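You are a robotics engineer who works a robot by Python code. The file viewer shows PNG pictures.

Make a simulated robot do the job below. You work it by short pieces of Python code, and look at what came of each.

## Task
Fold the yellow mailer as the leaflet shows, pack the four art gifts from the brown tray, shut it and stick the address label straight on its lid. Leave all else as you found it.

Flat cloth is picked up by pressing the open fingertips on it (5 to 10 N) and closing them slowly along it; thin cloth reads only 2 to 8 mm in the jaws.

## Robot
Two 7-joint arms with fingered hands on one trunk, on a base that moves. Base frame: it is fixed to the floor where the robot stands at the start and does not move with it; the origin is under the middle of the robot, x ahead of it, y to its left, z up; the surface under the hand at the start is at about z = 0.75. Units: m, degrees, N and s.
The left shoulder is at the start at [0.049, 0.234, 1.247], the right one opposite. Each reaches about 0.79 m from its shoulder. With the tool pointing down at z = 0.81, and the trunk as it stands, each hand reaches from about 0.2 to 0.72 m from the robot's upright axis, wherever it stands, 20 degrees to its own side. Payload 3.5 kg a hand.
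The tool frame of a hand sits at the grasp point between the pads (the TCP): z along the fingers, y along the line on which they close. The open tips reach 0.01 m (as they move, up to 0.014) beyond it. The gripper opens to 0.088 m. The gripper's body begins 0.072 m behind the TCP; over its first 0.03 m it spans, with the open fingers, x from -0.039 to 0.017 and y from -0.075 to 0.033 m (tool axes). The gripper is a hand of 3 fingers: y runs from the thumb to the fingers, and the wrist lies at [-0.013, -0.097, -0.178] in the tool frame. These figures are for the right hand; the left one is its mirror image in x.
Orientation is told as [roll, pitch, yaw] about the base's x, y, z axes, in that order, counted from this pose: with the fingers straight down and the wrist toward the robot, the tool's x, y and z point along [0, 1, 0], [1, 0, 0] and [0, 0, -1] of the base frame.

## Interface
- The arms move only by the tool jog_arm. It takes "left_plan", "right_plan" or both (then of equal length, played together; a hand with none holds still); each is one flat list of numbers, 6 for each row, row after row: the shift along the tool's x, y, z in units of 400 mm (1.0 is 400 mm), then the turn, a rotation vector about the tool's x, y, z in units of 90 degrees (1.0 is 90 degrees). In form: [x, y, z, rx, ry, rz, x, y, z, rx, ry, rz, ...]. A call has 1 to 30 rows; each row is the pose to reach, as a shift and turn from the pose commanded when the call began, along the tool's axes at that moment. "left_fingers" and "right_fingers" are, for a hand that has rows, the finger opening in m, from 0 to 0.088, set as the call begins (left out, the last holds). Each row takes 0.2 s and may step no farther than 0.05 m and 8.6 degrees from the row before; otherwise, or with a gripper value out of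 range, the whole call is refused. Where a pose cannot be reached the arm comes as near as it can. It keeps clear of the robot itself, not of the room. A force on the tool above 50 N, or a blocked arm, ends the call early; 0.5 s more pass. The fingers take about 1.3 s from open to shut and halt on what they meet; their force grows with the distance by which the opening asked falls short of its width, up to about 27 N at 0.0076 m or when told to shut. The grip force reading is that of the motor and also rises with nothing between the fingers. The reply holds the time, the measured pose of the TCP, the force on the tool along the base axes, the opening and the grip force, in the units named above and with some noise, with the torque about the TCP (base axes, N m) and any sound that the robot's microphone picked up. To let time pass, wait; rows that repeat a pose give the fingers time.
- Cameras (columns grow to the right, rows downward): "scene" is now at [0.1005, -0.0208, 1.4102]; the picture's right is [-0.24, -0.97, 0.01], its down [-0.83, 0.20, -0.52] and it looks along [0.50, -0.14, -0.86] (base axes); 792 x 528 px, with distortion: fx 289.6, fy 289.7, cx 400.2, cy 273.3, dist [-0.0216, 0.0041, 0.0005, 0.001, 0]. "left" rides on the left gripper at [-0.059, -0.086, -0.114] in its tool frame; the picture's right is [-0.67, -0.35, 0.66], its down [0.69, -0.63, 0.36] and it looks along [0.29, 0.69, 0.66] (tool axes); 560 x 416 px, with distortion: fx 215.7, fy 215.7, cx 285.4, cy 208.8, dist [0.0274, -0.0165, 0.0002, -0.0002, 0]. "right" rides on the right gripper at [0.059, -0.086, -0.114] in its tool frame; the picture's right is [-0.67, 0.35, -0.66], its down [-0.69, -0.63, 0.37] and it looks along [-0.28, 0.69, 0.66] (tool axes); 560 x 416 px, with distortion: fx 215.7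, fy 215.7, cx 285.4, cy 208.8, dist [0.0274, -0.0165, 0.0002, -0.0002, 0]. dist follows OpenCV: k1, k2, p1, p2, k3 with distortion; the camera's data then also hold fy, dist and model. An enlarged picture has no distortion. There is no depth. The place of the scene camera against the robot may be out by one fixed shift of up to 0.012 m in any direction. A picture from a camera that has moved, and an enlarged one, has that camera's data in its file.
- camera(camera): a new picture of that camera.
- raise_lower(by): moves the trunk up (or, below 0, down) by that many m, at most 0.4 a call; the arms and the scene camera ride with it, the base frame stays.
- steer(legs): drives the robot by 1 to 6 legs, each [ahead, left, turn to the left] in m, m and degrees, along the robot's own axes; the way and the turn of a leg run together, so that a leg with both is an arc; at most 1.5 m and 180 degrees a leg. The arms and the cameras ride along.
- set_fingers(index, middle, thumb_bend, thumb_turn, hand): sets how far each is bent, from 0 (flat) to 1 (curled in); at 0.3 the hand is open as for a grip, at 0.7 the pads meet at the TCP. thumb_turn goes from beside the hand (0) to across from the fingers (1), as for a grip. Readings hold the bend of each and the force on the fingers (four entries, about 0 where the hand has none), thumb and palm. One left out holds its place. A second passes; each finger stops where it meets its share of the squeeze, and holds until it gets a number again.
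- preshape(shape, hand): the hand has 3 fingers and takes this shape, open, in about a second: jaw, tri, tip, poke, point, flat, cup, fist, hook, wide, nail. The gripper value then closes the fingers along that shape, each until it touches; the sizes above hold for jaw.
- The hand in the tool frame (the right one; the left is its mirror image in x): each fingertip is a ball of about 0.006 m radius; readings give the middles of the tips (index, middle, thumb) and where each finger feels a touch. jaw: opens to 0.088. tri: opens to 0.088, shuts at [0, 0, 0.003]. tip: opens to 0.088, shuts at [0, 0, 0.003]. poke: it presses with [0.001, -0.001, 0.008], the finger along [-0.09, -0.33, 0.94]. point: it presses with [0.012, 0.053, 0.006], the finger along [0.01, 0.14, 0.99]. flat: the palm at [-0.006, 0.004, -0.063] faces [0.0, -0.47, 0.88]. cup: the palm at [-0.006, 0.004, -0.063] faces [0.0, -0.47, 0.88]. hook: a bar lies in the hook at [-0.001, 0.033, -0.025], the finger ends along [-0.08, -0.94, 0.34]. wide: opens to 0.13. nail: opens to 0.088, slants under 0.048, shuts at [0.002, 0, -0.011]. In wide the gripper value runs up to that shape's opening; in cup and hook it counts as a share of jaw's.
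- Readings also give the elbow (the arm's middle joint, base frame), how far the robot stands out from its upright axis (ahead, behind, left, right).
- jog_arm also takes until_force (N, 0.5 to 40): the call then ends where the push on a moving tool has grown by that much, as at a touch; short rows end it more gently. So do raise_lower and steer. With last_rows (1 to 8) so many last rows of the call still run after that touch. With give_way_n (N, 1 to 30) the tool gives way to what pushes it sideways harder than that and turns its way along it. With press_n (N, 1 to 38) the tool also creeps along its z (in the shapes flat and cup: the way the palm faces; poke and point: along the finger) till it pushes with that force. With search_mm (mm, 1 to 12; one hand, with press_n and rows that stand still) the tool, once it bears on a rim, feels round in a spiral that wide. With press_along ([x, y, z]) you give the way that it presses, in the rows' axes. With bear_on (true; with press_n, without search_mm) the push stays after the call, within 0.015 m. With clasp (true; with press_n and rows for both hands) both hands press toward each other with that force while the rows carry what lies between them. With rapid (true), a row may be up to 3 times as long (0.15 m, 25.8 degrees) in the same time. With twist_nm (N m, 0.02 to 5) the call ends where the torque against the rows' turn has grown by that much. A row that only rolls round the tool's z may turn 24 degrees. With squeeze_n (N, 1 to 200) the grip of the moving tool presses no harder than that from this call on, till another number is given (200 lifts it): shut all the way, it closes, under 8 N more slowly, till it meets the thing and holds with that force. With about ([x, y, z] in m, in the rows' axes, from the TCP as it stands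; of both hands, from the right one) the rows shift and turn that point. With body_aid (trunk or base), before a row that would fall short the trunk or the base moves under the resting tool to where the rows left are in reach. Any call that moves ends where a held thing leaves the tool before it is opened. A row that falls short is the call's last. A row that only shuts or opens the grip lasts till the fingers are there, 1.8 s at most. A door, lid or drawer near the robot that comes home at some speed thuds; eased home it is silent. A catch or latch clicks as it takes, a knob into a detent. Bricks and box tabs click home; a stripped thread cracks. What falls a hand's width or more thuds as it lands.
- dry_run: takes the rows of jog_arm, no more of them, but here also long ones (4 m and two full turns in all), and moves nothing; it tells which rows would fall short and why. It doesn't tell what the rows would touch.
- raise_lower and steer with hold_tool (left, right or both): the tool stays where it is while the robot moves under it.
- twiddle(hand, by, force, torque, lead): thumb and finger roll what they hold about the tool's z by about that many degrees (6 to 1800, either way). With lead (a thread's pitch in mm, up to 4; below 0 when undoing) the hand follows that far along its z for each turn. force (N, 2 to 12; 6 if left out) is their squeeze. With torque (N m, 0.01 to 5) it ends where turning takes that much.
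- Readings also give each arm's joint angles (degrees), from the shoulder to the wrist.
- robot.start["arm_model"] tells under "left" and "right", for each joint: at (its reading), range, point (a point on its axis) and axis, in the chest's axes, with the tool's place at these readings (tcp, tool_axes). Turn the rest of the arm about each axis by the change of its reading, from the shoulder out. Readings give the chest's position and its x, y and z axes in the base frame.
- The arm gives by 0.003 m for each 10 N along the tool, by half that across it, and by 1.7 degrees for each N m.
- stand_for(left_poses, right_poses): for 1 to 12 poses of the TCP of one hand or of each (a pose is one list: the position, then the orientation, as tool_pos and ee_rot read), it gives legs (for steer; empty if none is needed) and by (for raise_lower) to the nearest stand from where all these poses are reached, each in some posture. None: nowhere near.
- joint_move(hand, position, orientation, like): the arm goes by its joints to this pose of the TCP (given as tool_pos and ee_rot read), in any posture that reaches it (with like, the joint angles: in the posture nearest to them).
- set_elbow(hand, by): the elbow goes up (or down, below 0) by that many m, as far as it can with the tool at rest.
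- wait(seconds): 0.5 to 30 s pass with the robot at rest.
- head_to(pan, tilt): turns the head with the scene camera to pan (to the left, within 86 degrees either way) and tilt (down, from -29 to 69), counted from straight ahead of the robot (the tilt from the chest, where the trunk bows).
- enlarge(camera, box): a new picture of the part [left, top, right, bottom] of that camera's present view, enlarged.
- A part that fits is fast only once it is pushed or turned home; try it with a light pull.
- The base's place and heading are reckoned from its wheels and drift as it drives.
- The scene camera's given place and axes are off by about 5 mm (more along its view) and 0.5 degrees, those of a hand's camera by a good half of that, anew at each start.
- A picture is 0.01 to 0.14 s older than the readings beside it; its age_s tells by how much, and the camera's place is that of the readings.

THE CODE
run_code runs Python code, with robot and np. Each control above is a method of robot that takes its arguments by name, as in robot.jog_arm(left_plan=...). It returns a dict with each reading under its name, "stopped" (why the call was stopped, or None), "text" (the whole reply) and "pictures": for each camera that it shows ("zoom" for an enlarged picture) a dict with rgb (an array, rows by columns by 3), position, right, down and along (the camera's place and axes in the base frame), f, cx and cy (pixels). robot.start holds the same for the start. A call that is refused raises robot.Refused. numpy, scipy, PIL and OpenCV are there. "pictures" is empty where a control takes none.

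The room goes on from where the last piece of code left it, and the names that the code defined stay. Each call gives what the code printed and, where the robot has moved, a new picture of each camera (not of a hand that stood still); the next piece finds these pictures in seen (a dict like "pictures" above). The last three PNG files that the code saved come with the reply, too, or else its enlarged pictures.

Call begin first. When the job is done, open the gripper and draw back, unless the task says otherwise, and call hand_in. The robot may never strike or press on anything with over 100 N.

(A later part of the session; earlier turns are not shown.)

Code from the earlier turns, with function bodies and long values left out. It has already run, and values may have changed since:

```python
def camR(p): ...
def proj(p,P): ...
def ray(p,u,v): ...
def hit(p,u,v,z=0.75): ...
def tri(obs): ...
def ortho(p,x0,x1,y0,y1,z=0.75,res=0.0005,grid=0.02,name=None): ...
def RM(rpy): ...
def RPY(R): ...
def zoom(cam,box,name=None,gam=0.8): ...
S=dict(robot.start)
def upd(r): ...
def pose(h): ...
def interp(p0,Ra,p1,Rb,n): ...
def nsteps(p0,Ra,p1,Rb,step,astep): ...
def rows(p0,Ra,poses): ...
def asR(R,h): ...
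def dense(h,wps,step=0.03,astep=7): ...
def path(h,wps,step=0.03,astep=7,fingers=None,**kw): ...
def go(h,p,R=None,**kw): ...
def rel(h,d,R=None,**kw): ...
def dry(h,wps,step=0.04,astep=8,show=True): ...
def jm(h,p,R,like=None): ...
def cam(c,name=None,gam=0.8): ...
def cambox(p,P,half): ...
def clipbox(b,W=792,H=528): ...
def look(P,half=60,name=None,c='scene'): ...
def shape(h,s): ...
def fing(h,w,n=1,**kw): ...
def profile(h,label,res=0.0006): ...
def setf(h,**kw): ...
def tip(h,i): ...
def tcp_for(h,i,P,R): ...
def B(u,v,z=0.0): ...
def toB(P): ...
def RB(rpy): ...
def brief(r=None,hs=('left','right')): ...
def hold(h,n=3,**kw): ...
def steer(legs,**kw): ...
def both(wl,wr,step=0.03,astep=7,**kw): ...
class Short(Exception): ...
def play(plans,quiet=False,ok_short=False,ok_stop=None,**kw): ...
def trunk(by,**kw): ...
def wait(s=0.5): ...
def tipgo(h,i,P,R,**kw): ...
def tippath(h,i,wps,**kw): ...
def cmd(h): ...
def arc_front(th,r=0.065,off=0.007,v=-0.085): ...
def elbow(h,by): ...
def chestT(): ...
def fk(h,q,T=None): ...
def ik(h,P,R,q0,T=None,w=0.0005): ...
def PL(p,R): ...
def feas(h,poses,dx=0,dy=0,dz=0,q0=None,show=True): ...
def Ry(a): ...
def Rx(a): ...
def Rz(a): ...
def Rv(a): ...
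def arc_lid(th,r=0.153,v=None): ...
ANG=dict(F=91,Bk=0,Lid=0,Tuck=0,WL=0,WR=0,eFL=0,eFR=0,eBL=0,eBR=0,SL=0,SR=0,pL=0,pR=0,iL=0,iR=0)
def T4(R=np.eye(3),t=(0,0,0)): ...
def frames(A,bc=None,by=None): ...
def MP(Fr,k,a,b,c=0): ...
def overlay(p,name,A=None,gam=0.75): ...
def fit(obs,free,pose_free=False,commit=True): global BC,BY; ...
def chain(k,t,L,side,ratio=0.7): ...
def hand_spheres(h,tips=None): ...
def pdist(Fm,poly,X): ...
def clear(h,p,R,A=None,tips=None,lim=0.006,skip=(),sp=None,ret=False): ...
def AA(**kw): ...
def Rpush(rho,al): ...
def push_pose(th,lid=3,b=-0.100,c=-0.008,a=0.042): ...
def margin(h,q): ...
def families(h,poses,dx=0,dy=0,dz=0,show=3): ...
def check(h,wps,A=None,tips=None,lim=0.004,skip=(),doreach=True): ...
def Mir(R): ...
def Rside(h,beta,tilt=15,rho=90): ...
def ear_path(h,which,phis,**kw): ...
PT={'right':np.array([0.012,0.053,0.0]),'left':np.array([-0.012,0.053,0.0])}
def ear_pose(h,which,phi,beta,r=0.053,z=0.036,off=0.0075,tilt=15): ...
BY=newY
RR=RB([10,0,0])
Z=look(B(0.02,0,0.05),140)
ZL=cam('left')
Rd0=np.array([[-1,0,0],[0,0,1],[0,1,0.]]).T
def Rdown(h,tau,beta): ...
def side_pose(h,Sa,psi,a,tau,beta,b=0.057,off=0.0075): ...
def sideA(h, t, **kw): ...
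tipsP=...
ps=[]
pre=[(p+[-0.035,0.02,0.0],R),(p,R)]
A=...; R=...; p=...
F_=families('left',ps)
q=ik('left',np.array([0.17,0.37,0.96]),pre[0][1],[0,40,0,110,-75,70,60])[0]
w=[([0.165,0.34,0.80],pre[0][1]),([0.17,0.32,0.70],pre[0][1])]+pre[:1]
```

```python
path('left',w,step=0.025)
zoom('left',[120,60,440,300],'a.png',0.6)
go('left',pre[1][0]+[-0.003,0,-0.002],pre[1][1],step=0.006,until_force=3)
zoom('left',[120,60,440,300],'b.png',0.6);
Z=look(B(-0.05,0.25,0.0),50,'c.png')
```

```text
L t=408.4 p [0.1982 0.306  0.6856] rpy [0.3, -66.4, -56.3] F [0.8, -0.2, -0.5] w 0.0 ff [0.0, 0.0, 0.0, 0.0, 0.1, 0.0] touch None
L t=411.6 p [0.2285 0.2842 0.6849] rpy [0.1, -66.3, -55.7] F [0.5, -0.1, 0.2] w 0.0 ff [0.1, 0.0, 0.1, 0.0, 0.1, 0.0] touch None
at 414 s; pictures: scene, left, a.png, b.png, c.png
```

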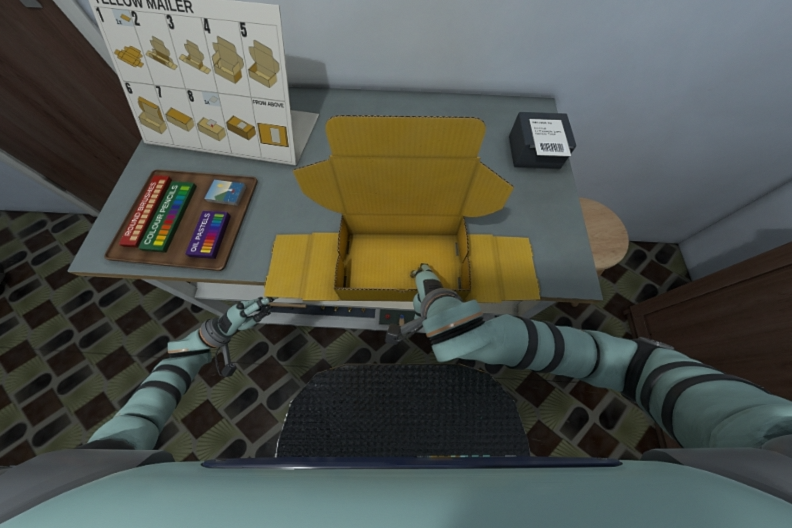

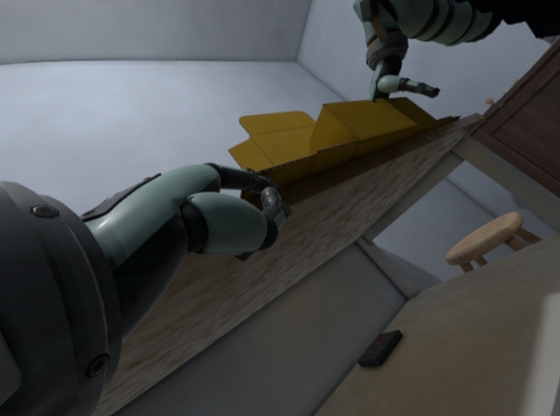

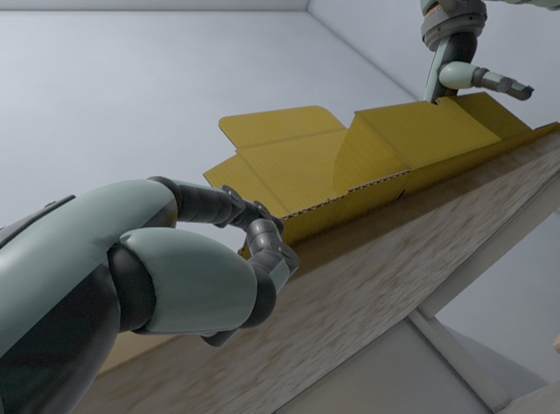

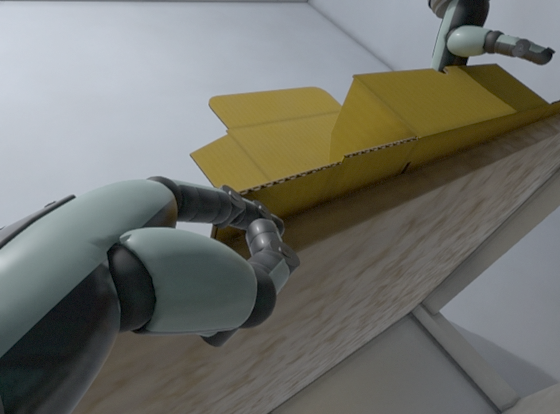

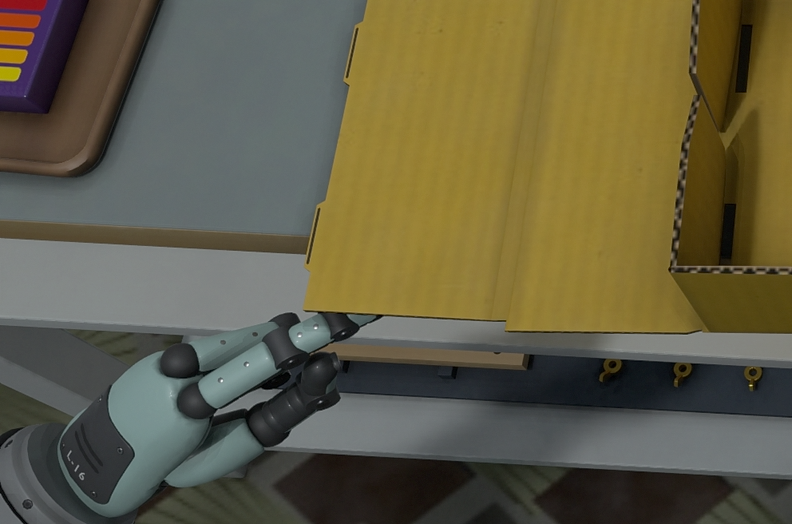

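```python
for ts in((0,4,8,12,16,20),(25,30,35,40,45,50),(56,62,68,74,80)):
    path('left',[sideA('left',t)[:2] for t in ts],step=0.008)
    print('   R',S['right_tool_pos'],S['right_force'])
Z=look(B(0,0.15,0.07),70,'a.png'); overlay(Z,'b.png',sideA('left',80)[2]);
```

```text
L t=418.8 p [0.2406 0.2763 0.7512] rpy [0.1, -66.3, -56.2] F [0.5, 0.1, -1.3] w 0.0806 ff [1.0, 0.0, 0.0, 0.1, 0.1, 0.0] touch [[-0.0157, 0.0575, -0.0028], None, None]
   R [0.2166, -0.0274, 0.7629] [-0.5, -1.0, 15.0]
L t=422.1 p [0.2595 0.2346 0.812 ] rpy [0.3, -64.2, -64.9] F [-0.2, 0.5, -0.7] w 0.0 ff [0.9, 0.0, 0.0, 0.0, 0.0, 0.0] touch [[-0.0155, 0.0559, 0.0046], None, None]
   R [0.2164, -0.0275, 0.7632] [-1.0, -1.0, 14.0]
L t=424.8 p [0.2624 0.1734 0.847 ] rpy [0.1, -56.7, -78.6] F [1.3, 1.0, -1.4] w 0.0 ff [0.7, 0.0, 0.0, 0.1, 0.0, 0.0] touch [[-0.0162, 0.058, 0.0045], None, None]
   R [0.2168, -0.0275, 0.7631] [-2.0, 0.1, 13.4]
at 426 s; pictures: scene, left, a.png, b.png
```

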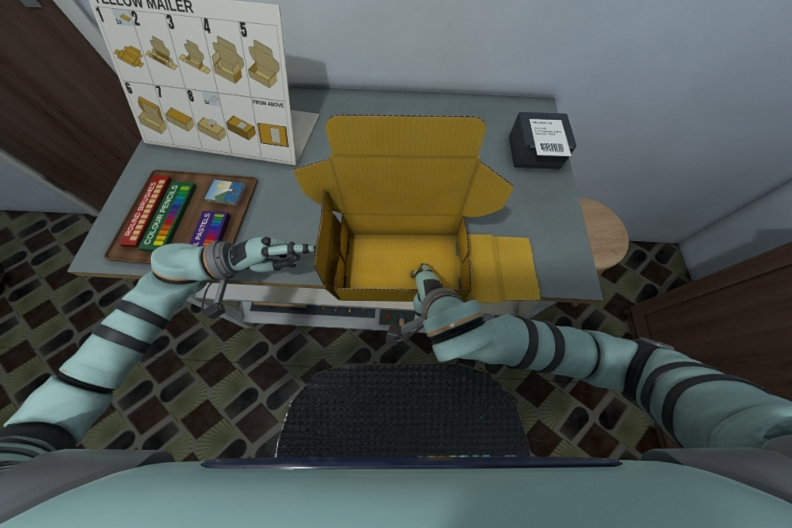

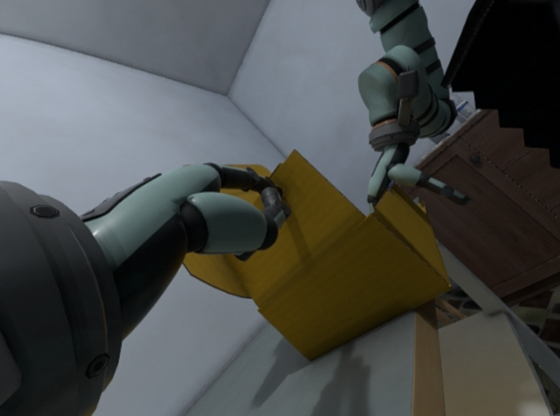

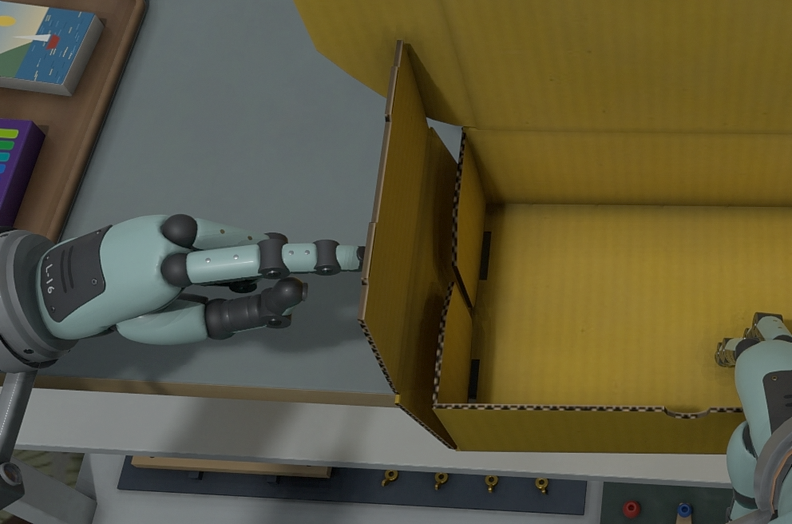

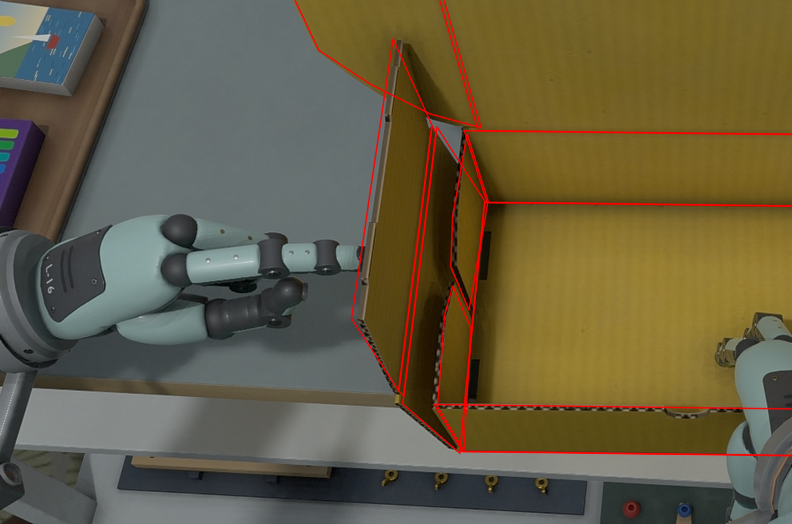

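```python
path('left',[sideA('left',t)[:2] for t in (84,88,92,96)],step=0.006)
Z=look(B(0,0.12,0.07),60,'a.png')
path('left',[sideA('left',t)[:2] for t in (88,80,70,60,52,45)],step=0.012)
p,R=cmd('left')
path('left',[(p+[0,0.04,0.01],R),(p+[-0.01,0.08,0.10],R)],quiet=True)
Z=look(B(0,0.15,0.07),70); overlay(Z,'b.png',AA(SL=55));
```

```text
L t=430.4 p [0.264  0.1475 0.8504] rpy [-0.5, -51.7, -82.4] F [1.0, 0.9, -1.0] w 0.0 ff [1.0, 0.0, 0.1, 0.0, 0.0, 0.0] touch [[-0.0149, 0.059, 0.0045], None, None]
L t=435.1 p [0.2582 0.2421 0.8042] rpy [0.7, -64.8, -63.4] F [-0.5, -0.5, 0.0] w 0.0 ff [0.0, 0.0, 0.1, 0.0, 0.0, 0.0] touch None
at 439 s; pictures: scene, left, a.png, b.png
```

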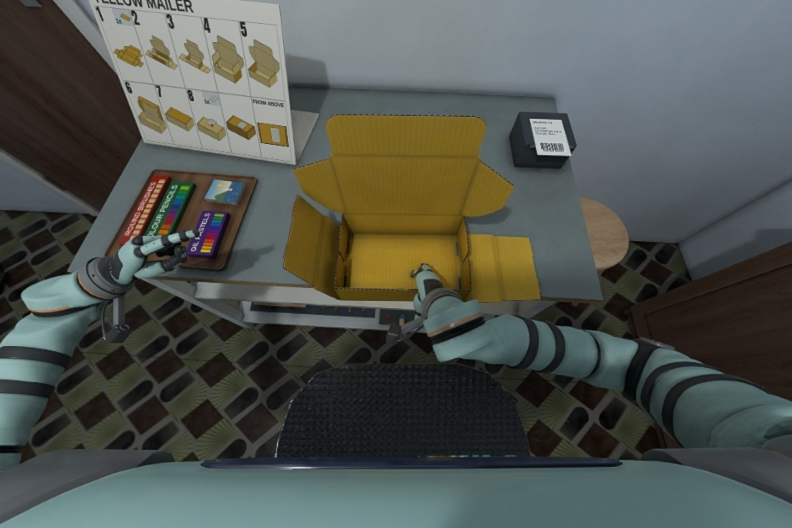

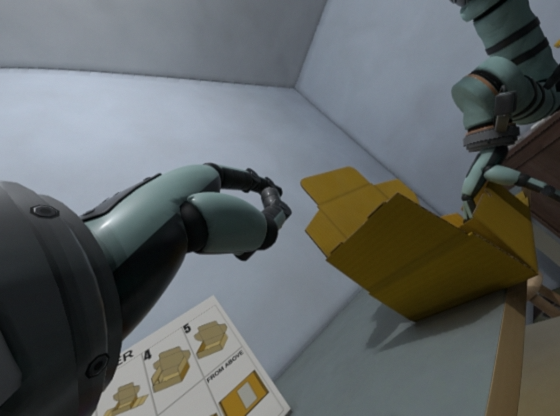

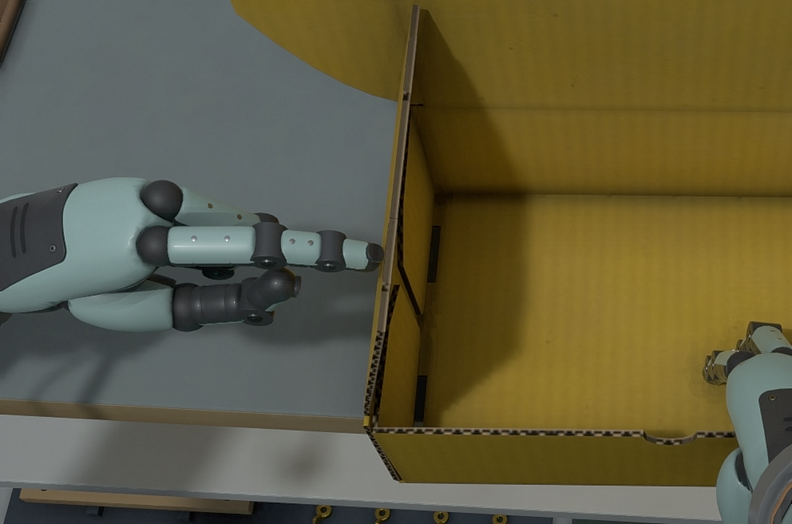

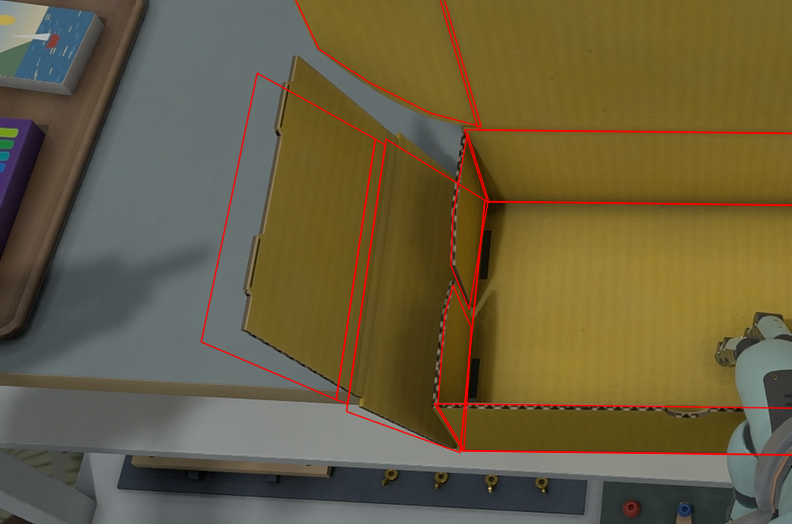

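```python
ANG.update(SL=62)
path('right',[(B(-0.076,-0.025,0.05),RR),(B(-0.079,-0.088,0.05),RR)],step=0.015,quiet=True)
fing('right',0.03,quiet=True)
fing('right',0.0,squeeze_n=10)
rel('right',[-0.015,0,0],step=0.003)
fing('right',0.05,quiet=True,squeeze_n=200)
rel('right',[0,0,0.06],quiet=True)
w=[(B(-0.05,-0.17,0.14),RB([0,0,35])),(B(-0.02,-0.27,0.16),RB([0,0,55]))]
t,ok=check('right',w)
if ok: path('right',w,quiet=True)
Z=look(B(0.02,0,0.05),140); overlay(Z,'a.png');
```

```text
R t=447.3 p [ 0.2087 -0.0923  0.7941] rpy [10.1, 1.5, -0.8] F [-0.9, -0.2, -0.3] w 0.0 ff [6.2, 3.3, 0.1, 0.1, 9.6, 0.1] touch [[0.0043, -0.0001, 0.0042], [-0.0096, -0.0006, 0.0045], [-0.0002, -0.0027, 0.0023]]
R t=448.6 p [ 0.1935 -0.0931  0.7933] rpy [10.2, 1.4, -0.7] F [1.2, -0.3, 2.0] w 0.0 ff [6.8, 3.3, 0.0, 0.0, 9.5, 0.0] touch [[0.0056, 0.0019, 0.0041], [-0.0091, 0.0004, 0.0043], [-0.0004, -0.0027, 0.0024]]
  >> right hand out of reach, approached as far as the arm can: row 1 (row 1: joint 4 at its end (1 is at the shoulder); short by 0.008 m and 0.0 degrees)
R t=451.3 p [ 0.1941 -0.0931  0.8158] rpy [10.3, 1.6, -0.9] F [1.1, 0.2, -0.2] w 0.0485 ff [0.1, 0.0, 0.0, 0.0, 0.0, 0.0] touch None
Traceback (most recent call last):
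  File "code6", line 60, in rel
    def rel(h,d,R=None,**kw): return go(h,cmd(h)[0]+np.array(d,float),R,**kw)
                                     ~~^^^^^^^^^^^^^^^^^^^^^^^^^^^^^^^^^^^^^^
  File "code6", line 59, in go
    def go(h,p,R=None,**kw): return path(h,[(p,R)],**kw)
                                    ~~~~^^^^^^^^^^^^^^^^
  File "code6", line 58, in path
    return play({h:dense(h,wps,step,astep)},**kw)
  File "code19", line 16, in play
    if short and not ok_short: raise Short('short')
                               ^^^^^^^^^^^^^^^^^^^^
Short: short
at 451 s; pictures: scene, right
```

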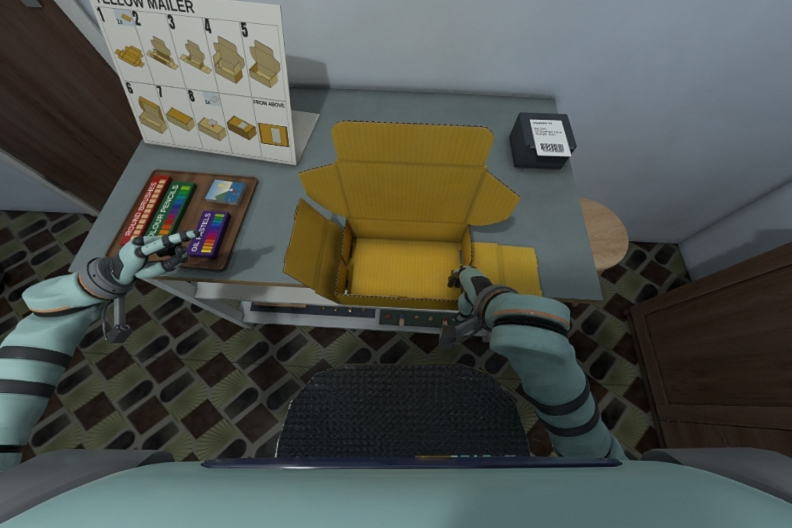

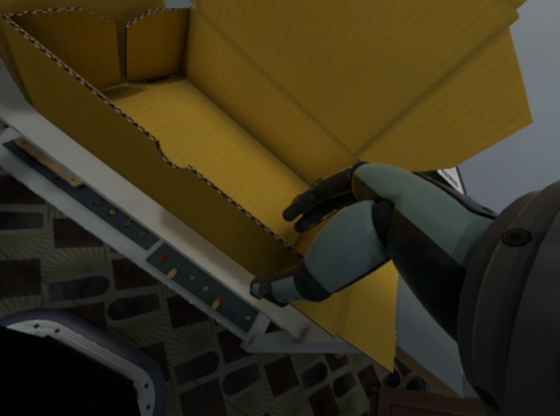

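```python
trunk(0.05)
w=[(cmd('right')[0]+[0.04,0,0.01],None),(B(-0.03,-0.17,0.14),RB([0,0,35])),(B(-0.02,-0.27,0.16),RB([0,0,55]))]
t,ok=check('right',w)
if ok: path('right',w,quiet=True)
Z=look(B(0.02,0,0.05),140,'b.png'); overlay(Z,'a.png');
```

```text
L t=452.5 p [0.2496 0.3234 0.9529] rpy [0.1, -64.9, -62.9] F [0.8, 0.3, -0.5] w 0.0 ff [0.0, 0.0, 0.0, 0.0, 0.0, 0.1] touch None
R t=452.5 p [ 0.1933 -0.0921  0.8663] rpy [10.0, 1.7, -0.9] F [-0.2, 0.4, 0.0] w 0.0485 ff [0.1, 0.0, 0.1, 0.0, 0.1, 0.0] touch None
chest [-0.1091, 0.0016, 1.1939] [-0.27, 0.184]
check right {} every row is in reach
at 455 s; pictures: scene, right, left, b.png, a.png
```

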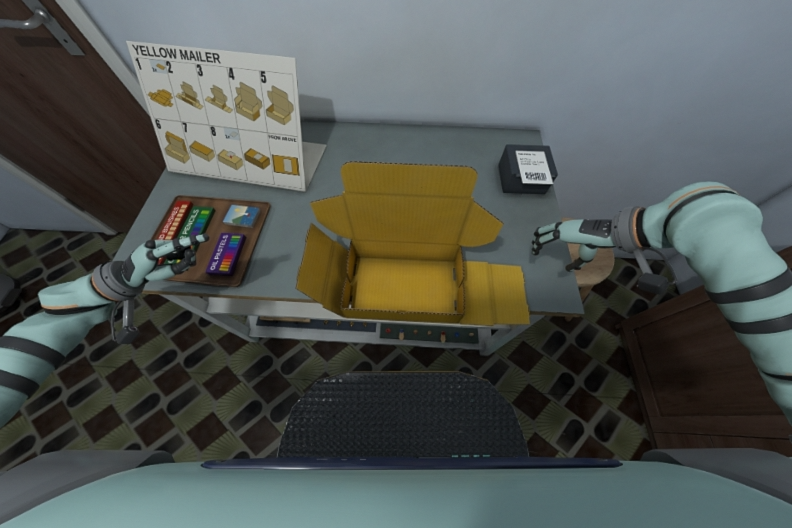

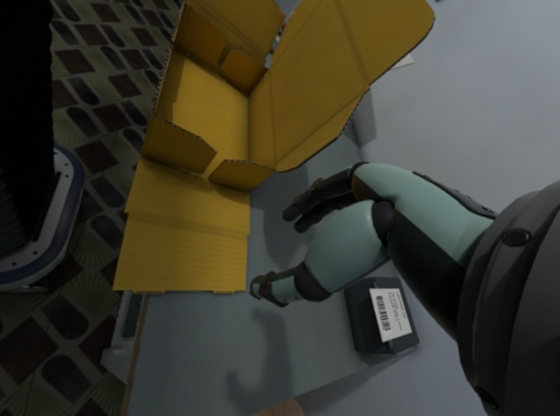

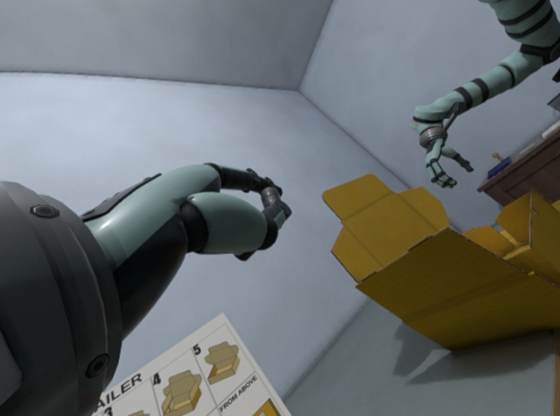

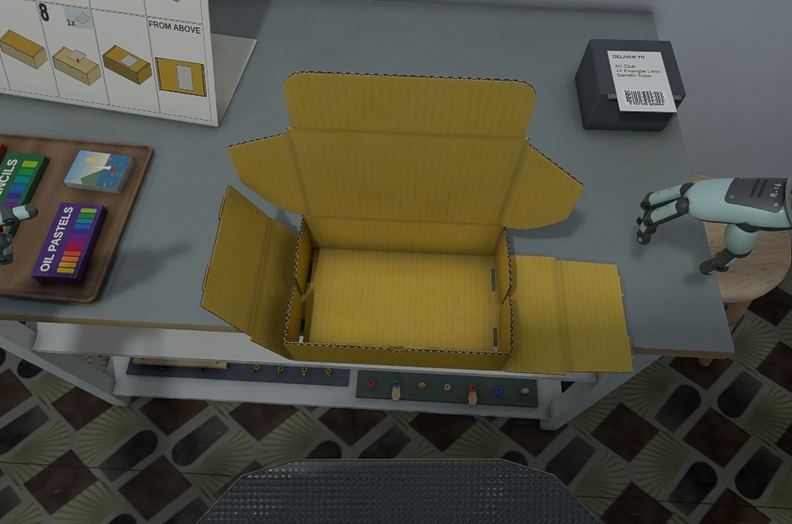

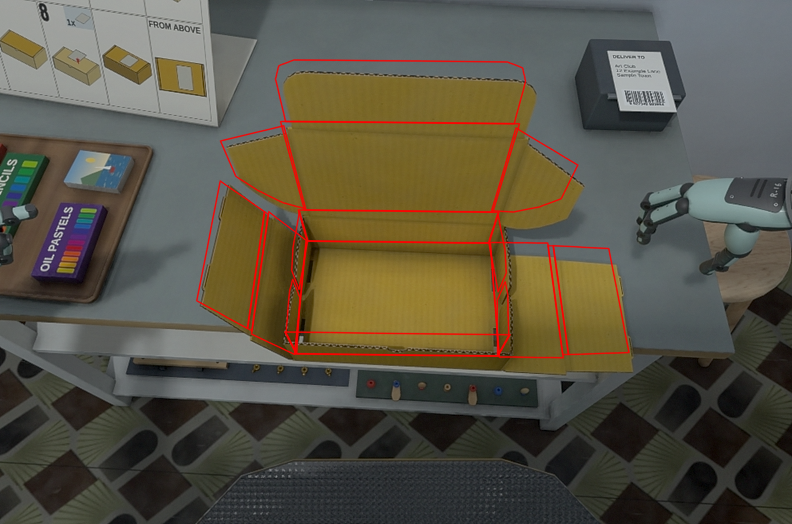

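```python
fit([(Z,'iR',-.0725,-.0735,(633,372)),(Z,'iR',.0725,-.0735,(618,264)),(Z,'SR',.08,-.077,(556,257)),(Z,'SR',-.08,-.077,(566,375)),(Z,'base',.079,.1235,(314,248)),(Z,'base',-.079,.1235,(295,360)),(Z,'F',-.0745,.122,(285,343)),(Z,'F',-.0745,-.122,(512,354)),(Z,'Lid',.153,.1145,(287,127)),(Z,'Lid',.153,-.1145,(528,138)),(Z,'WR',.124,-.068,(584,184)),(Z,'WL',.124,.068,(227,147)),(Z,'Tuck',.07,0,(411,76)),(Z,'iL',.0725,.0735,(230,186)),(Z,'iL',-.0725,.0735,(201,307))],['F','Bk','WR','Tuck','SL'],True)
shape('left','jaw'); fing('left',0.088,quiet=True,squeeze_n=200)
RL=RB([-8,0,0])
F_=families('left',[(B(-0.09,0.12,0.22),RB([-5,0,-30])),(B(-0.072,0.025,0.12),RL),(B(-0.072,0.025,0.012),RL)])
jm('left',[0.22,0.30,1.0],RB([0,0,-45]),like=[25,45,-20,130,85,-105,45])
wl=[(B(-0.09,0.14,0.23),RB([-5,0,-30])),(B(-0.08,0.025,0.17),RL),(B(-0.070,0.025,0.11),RL),(B(-0.070,0.025,0.018),RL)]
t,ok=check('left',wl)
```

```text
fit {'F': np.float64(87.2), 'Bk': np.float64(90.1), 'WR': np.float64(26.6), 'Tuck': np.float64(1.5), 'SL': np.float64(63.8)} [274.8384  -9.9459  -3.014 ] res [ 1.2  0.1 -0.7  0.7 -0.9  0.   0.7 -0.  -3.  -0.9  0.3  1.1 -0.1  0.1  1.  -0.1  0.3  1.   1.  -0.7  1.5  0.8 -0.  -1.3 -1.5 -0.1 -0.7 -1.   0.3
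 -0.6]
jaw [0.3, 0.36, 0.33, 0.96] [[-0.0052, 0.0499, 0.0019], [0.0097, 0.043, 0.0045], [-0.002, -0.0466, 0.003]] 0.0811
fam err 0.0487 margin 3 jump 48 [  23.   40.  -19.  141. -161.  113.  169.] [ -35.  -20.  -17.  111. -161.   35.  132.]
fam err 0.0281 margin 3 jump 67 [  20.   11.  -12.  141.  104. -161.   82.] [ 21.  25. -66. 116.  20. -96. 105.]
fam err 0.0281 margin 3 jump 67 [  20.   11.  -12.  141.  104. -161.   82.] [ 21.  25. -66. 116.  20. -96. 105.]
L t=460.7 p [0.2203 0.2989 1.0008] rpy [-0.1, -0.2, -48.0] F [0.2, 0.6, 0.9] w 0.0877 ff [0.1, 0.0, 0.0, 0.0, 0.0, 0.0] touch None
check left {} left hand would fall short: row 1, 2, 3, 4 (row 1: joint 1, 4 at its end (1 is at the shoulder); short by 0.068 m and 7.0 degrees; another posture of the arm reaches the last pose; with body_aid the robot looks for a place from which the rows are in reach)
at 461 s; pictures: scene, left
```

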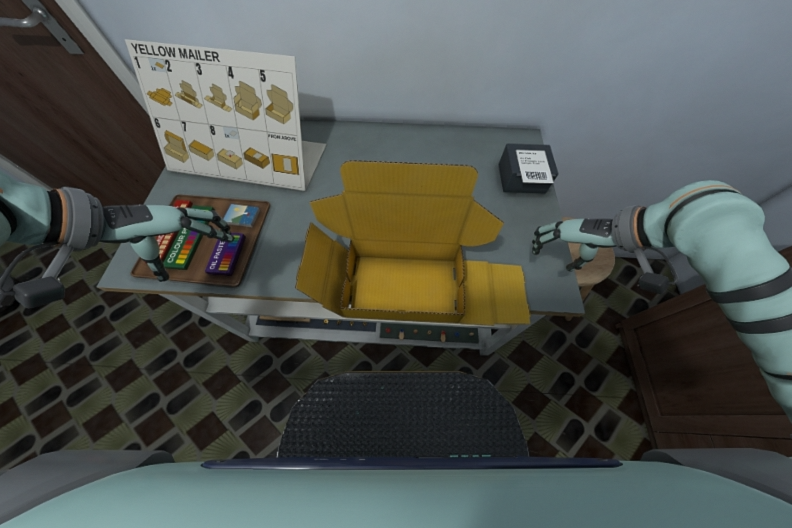

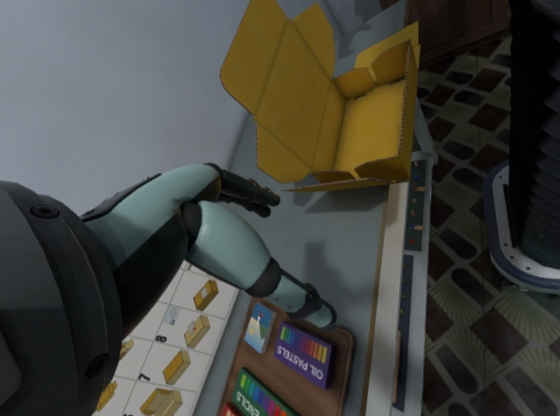

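```python
steer([[-0.06,0,0]])
Z=look(B(0.02,0,0.05),130); overlay(Z,'a.png')
wl=[(B(-0.06,0.20,0.22),RB([-5,0,-40])),(B(-0.06,0.06,0.20),RB([-5,0,-20])),(B(-0.07,0.025,0.15),RL),(B(-0.070,0.025,0.11),RL),(B(-0.070,0.025,0.018),RL)]
t,ok=check('left',wl)
```

```text
L t=462.3 p [0.1582 0.2997 1.0008] rpy [-0.1, -0.2, -48.0] F [-0.4, -0.2, 0.1] w 0.0877 ff [0.1, 0.1, 0.0, 0.0, 0.0, 0.0] touch None
R t=462.3 p [ 0.2039 -0.275   0.9117] rpy [-0.3, -0.5, 54.0] F [0.1, 0.9, -0.6] w 0.0485 ff [0.0, 0.1, 0.0, 0.0, 0.0, 0.0] touch None
base [-0.1704, -0.0002, -0.2]
check left {} every row is in reach
at 462 s; pictures: scene, right, left, a.png
```

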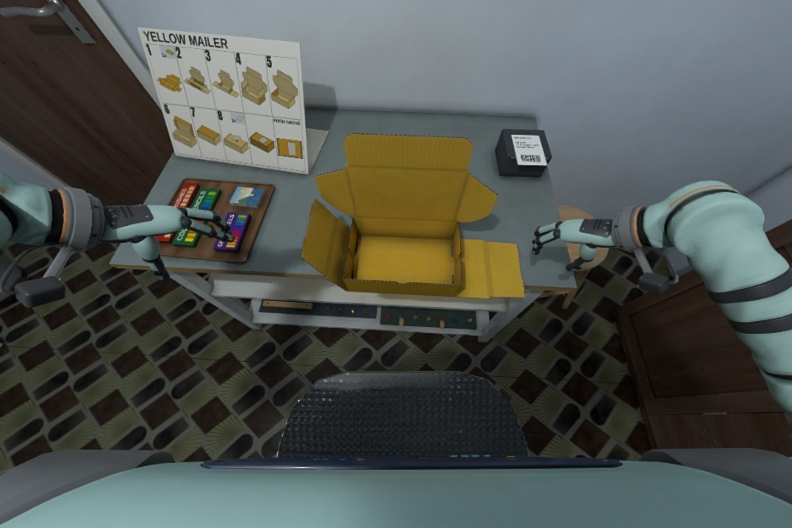

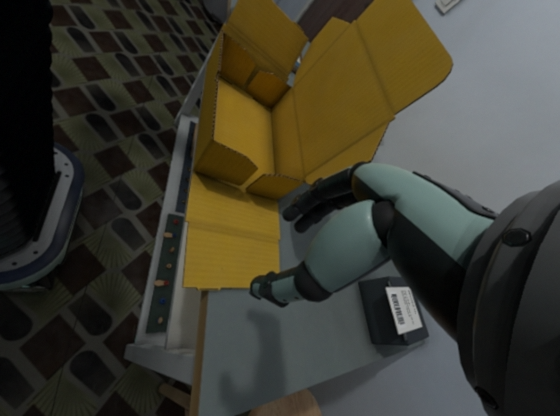

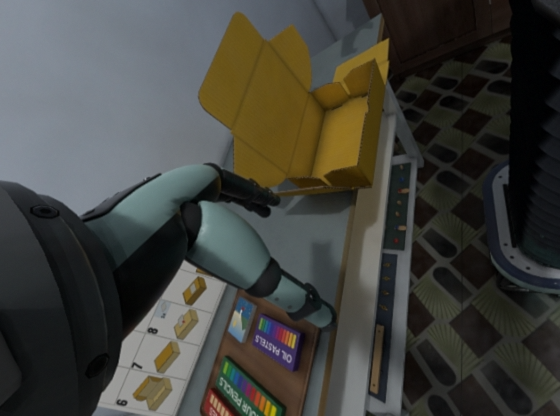

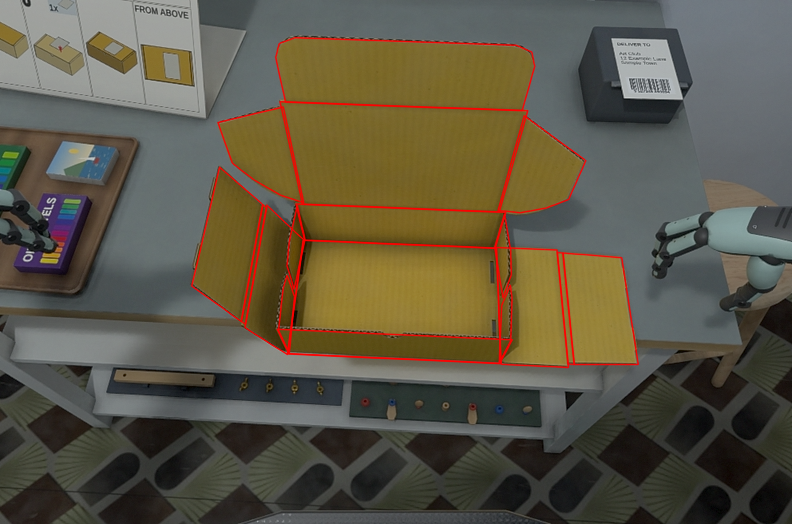

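```python
path('left',wl,step=0.025,quiet=True)
hold('left',8,press_n=14,bear_on=True)
fing('right',0.036); print(S['right_fingertips'])
def fork_pose(h,w,gam,mode,a=0.105,rm=0.035,up=0.0,A0=None):
    # mode +1: fingers behind near the hinge, thumb in front further out (bends outward); -1: the reverse (bends inward)
    s,n=(-1,'R') if h=='right' else (1,'L'); A=dict(ANG if A0 is None else A0); A['W'+n]=w; Fm=frames(A)['W'+n]
    ea,eb,ec=Fm[:3,0],Fm[:3,1]*s,Fm[:3,2]
    g=np.radians(gam); y=-eb*np.cos(g)-mode*ec*np.sin(g); z=-ea; x=np.cross(y,z)
    R=np.array([x,y,z]).T
    P=Fm[:3,3]+ea*(a+up)+eb*rm
    xo=(0.0025 if mode>0 else -0.0045)*(1 if h=='right' else -1)
    return P-R@np.array([xo,0,0.003]),R,A
ps=[]
for w,g,up in((26,48,0.07),(26,48,0.03),(26,48,0),(26,25,0),(0,22,0),(-20,22,0),(-42,22,0)):
    p,R,A=fork_pose('right',w,g,1,up=up); ps.append((p,R)); print(w,g,clear('right',p,R,A))
F_=families('right',ps); print(S['right_joint angles'])
```

```text
L t=469.3 p [0.2082 0.0172 0.763 ] rpy [-7.8, -1.5, -2.7] F [-3.3, 2.8, 14.5] w 0.0878 ff [0.0, 14.3, 0.0, 0.1, 0.0, 0.0] touch [None, [0.013, 0.0527, 0.0104], None]
R t=471.0 p [ 0.2056 -0.2748  0.9114] rpy [-0.3, -0.5, 54.0] F [-0.8, -0.7, 0.4] w 0.0354 ff [0.0, 0.0, 0.0, 0.0, 0.0, 0.0] touch None
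[[0.0054, 0.0226, 0.0035], [-0.0092, 0.0233, 0.0026], [-0.0001, -0.0252, 0.0019]]
26 48 {}
26 48 {}
26 48 {}
26 25 {'Lid:index1': 0, 'Lid:index2': 2, 'Lid:index3': 2, 'Lid:indextip': 6, 'Tuck:index1': 3, 'WR:index1': 1, 'WR:index2': 3, 'WR:index3': 2, 'WR:indextip': 0, 'WR:thumb2': 5, 'WR:thumb3': 4, 'WR:thumbtip': 1}
0 22 {'Lid:index1': -1, 'Lid:index2': 1, 'Lid:index3': 1, 'Lid:indextip': 5, 'Tuck:index1': 1, 'WR:index1': 0, 'WR:index2': 1, 'WR:index3': 0, 'WR:indextip': -1, 'WR:thumb2': 3, 'WR:thumb3': 2, 'WR:thumbtip': 0}
-20 22 {'Lid:index1': -1, 'Lid:index2': 0, 'Lid:index3': 2, 'Lid:indextip': 6, 'Tuck:index1': 0, 'WR:index1': 0, 'WR:index2': 1, 'WR:index3': 0, 'WR:indextip': -1, 'WR:thumb2': 3, 'WR:thumb3': 2, 'WR:thumbtip': 0}
-42 22 {'Lid:index1': -2, 'Lid:index2': -2, 'Lid:index3': 1, 'Tuck:index1': -1, 'WR:index1': 0, 'WR:index2': 1, 'WR:index3': 0, 'WR:indextip': -1, 'WR:thumb2': 3, 'WR:thumb3': 2, 'WR:thumbtip': 0}
fam err 0.0000 margin 29 jump 33 [  42.   30.  -17.  115.   76. -126.   73.] [  58.   25.  -15.   61.  120. -130.  -33.]
fam err 0.0000 margin 28 jump 35 [  45.   36.  -22.  116.   77. -120.   75.] [  58.   27.  -19.   61.  122. -126.  -35.]
fam err 0.0000 margin 27 jump 49 [ 65.  60. -54. 117.  79. -89.  83.] [  65.   39.  -46.   61.  134. -104.  -46.]
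[6.2, 55.0, -2.2, 123.8, 98.2, -86.4, 2.5]
at 471 s; pictures: scene, right, left
```

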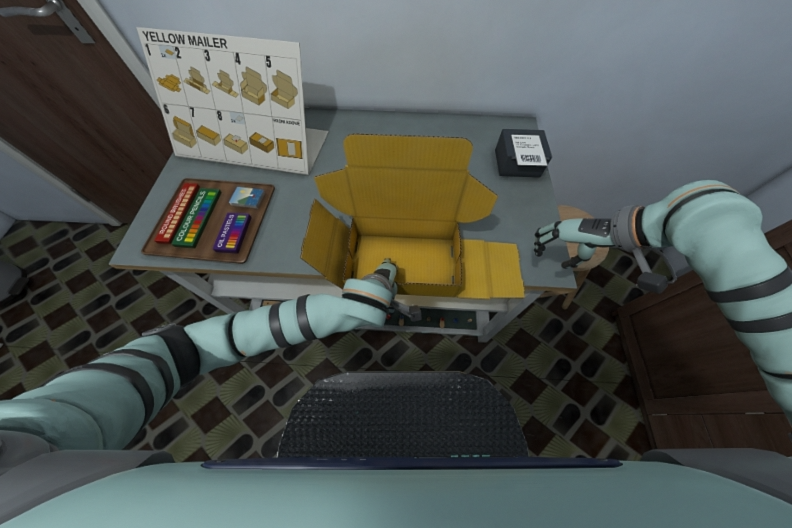

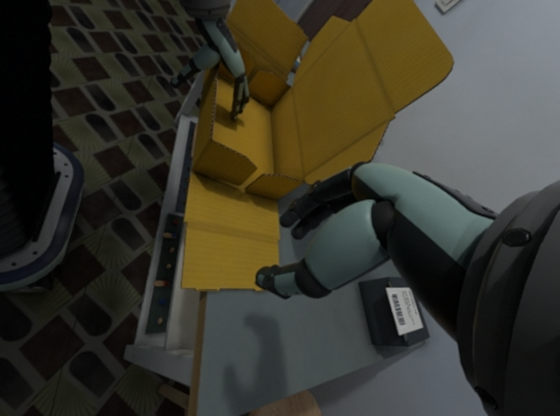

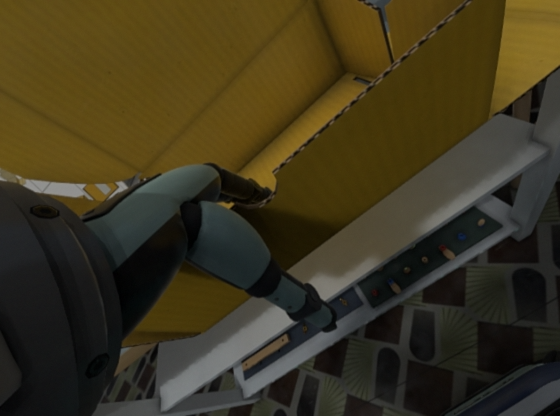

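```python
def fork_pose(h,w,gam,mode,a=0.103,rm=0.036,up=0.0,A0=None,lean=15):
    s,n=(-1,'R') if h=='right' else (1,'L'); A=dict(ANG if A0 is None else A0); A['W'+n]=w; Fm=frames(A)['W'+n]
    ea,eb,ec=Fm[:3,0],Fm[:3,1]*s,Fm[:3,2]
    l=np.radians(lean); ea2=ea*np.cos(l)+eb*np.sin(l); eb2=eb*np.cos(l)-ea*np.sin(l)
    g=np.radians(gam); y=-eb2*np.cos(g)-mode*ec*np.sin(g); z=-ea2; x=np.cross(y,z)
    R=np.array([x,y,z]).T
    P=Fm[:3,3]+ea*(a+up)+eb*rm
    xo=(0.0025 if mode>0 else -0.0045)*(1 if h=='right' else -1)
    return P-R@np.array([xo,0,0.003]),R,A
for w,g,up in((26,50,0.07),(26,50,0.03),(26,50,0),(26,25,0),(0,22,0),(-42,22,0)):
    p,R,A=fork_pose('right',w,g,1,up=up); print(w,g,clear('right',p,R,A,lim=0.004))
p,R,A=fork_pose('right',25,50,1,up=0.07)
w=[(p+[-0.06,-0.06,0.0],R),(p,R),fork_pose('right',25,50,1)[:2]]
t,ok=check('right',w); assert ok
path('right',w[:2],quiet=True)
path('right',w[2:],step=0.012)
Z=look(B(0.07,-0.15,0.2),45,'a.png'); zoom('right',[170,130,390,330],'b.png',0.6);
```

```text
26 50 {}
26 50 {}
26 50 {}
26 25 {'WR:index1': 4, 'WR:index2': 3, 'WR:index3': 2, 'WR:indextip': 0, 'WR:thumb3': 4, 'WR:thumbtip': 1}
0 22 {'Lid:index1': 4, 'Lid:index2': 3, 'Lid:index3': 3, 'WR:index1': 2, 'WR:index2': 1, 'WR:index3': 0, 'WR:indextip': -1, 'WR:thumb3': 2, 'WR:thumbtip': 0}
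-42 22 {'WR:index1': 2, 'WR:index2': 1, 'WR:index3': 0, 'WR:indextip': -1, 'WR:thumb3': 2, 'WR:thumbtip': 0}
check right {} every row is in reach
R t=475.4 p [ 0.3322 -0.1614  0.9312] rpy [11.7, -9.6, 11.3] F [0.6, -0.7, 0.5] w 0.0354 ff [0.0, 0.0, 0.1, 0.0, 0.0, 0.0] touch None
at 475 s; pictures: scene, right, a.png, b.png
```

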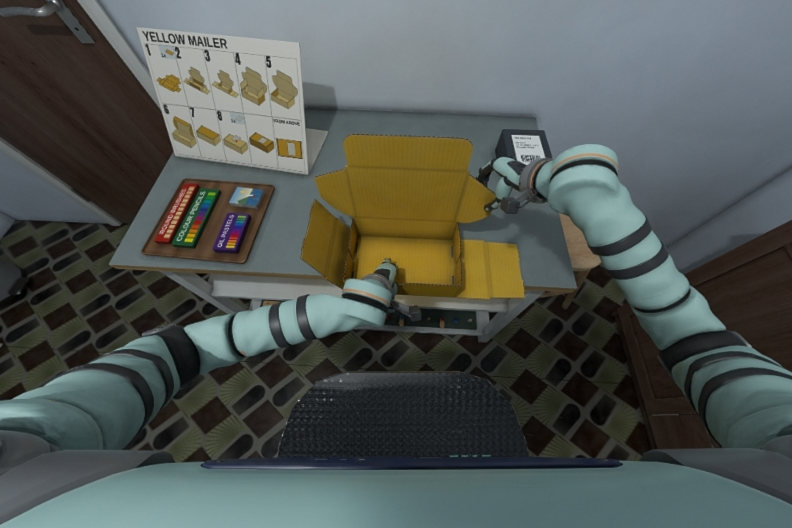

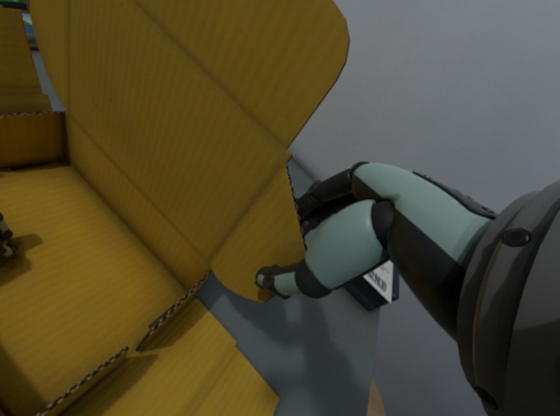

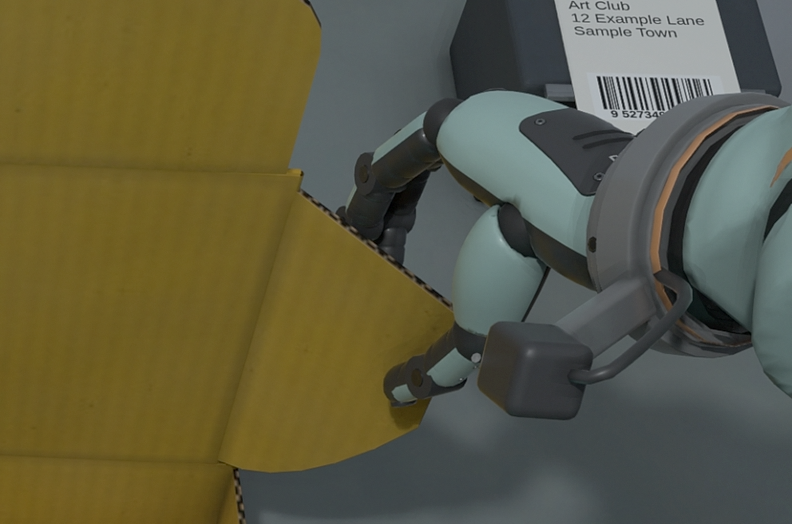

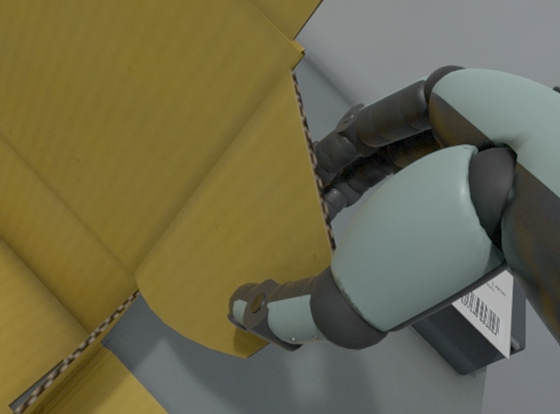

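```python
path('right',[fork_pose('right',25,g,1)[:2] for g in (40,30,22)]+[fork_pose('right',w,20,1)[:2] for w in (15,5,-5)],step=0.006,astep=4)
path('right',[fork_pose('right',w,18,1)[:2] for w in (-15,-25,-33,-40)],step=0.006,astep=4)
Z=look(B(0.07,-0.15,0.2),45,'a.png')
path('right',[fork_pose('right',w,20,1)[:2] for w in (-30,-20,-10,-5)]+[fork_pose('right',-5,g,1)[:2] for g in (30,40,48)],step=0.008,astep=6)
Z=look(B(0.07,-0.12,0.17),65); overlay(Z,'b.png',AA(WR=-5)); overlay(cam('right'),'c.png',AA(WR=-5));
```

```text
R t=479.3 p [ 0.3507 -0.164   0.9322] rpy [5.0, -14.2, 70.7] F [0.6, -0.7, -0.2] w 0.0359 ff [1.2, 0.1, 0.0, 0.0, 1.1, 0.1] touch [[0.0095, 0.0214, 0.0027], None, [-0.0046, -0.0225, 0.0028]]
R t=482.0 p [ 0.3722 -0.1558  0.9309] rpy [4.6, -14.0, 108.6] F [0.9, 2.1, 0.9] w 0.0359 ff [3.7, 0.0, 0.0, 0.1, 2.9, 0.1] touch [[0.0089, 0.0232, 0.0026], None, [-0.0039, -0.023, 0.0018]]
R t=485.3 p [ 0.35   -0.165   0.9319] rpy [11.1, -10.2, 43.1] F [-0.1, 0.1, -0.5] w 0.0368 ff [0.1, 0.1, 0.1, 0.0, 0.0, 0.0] touch None
at 485 s; pictures: scene, right, a.png, b.png, c.png
```

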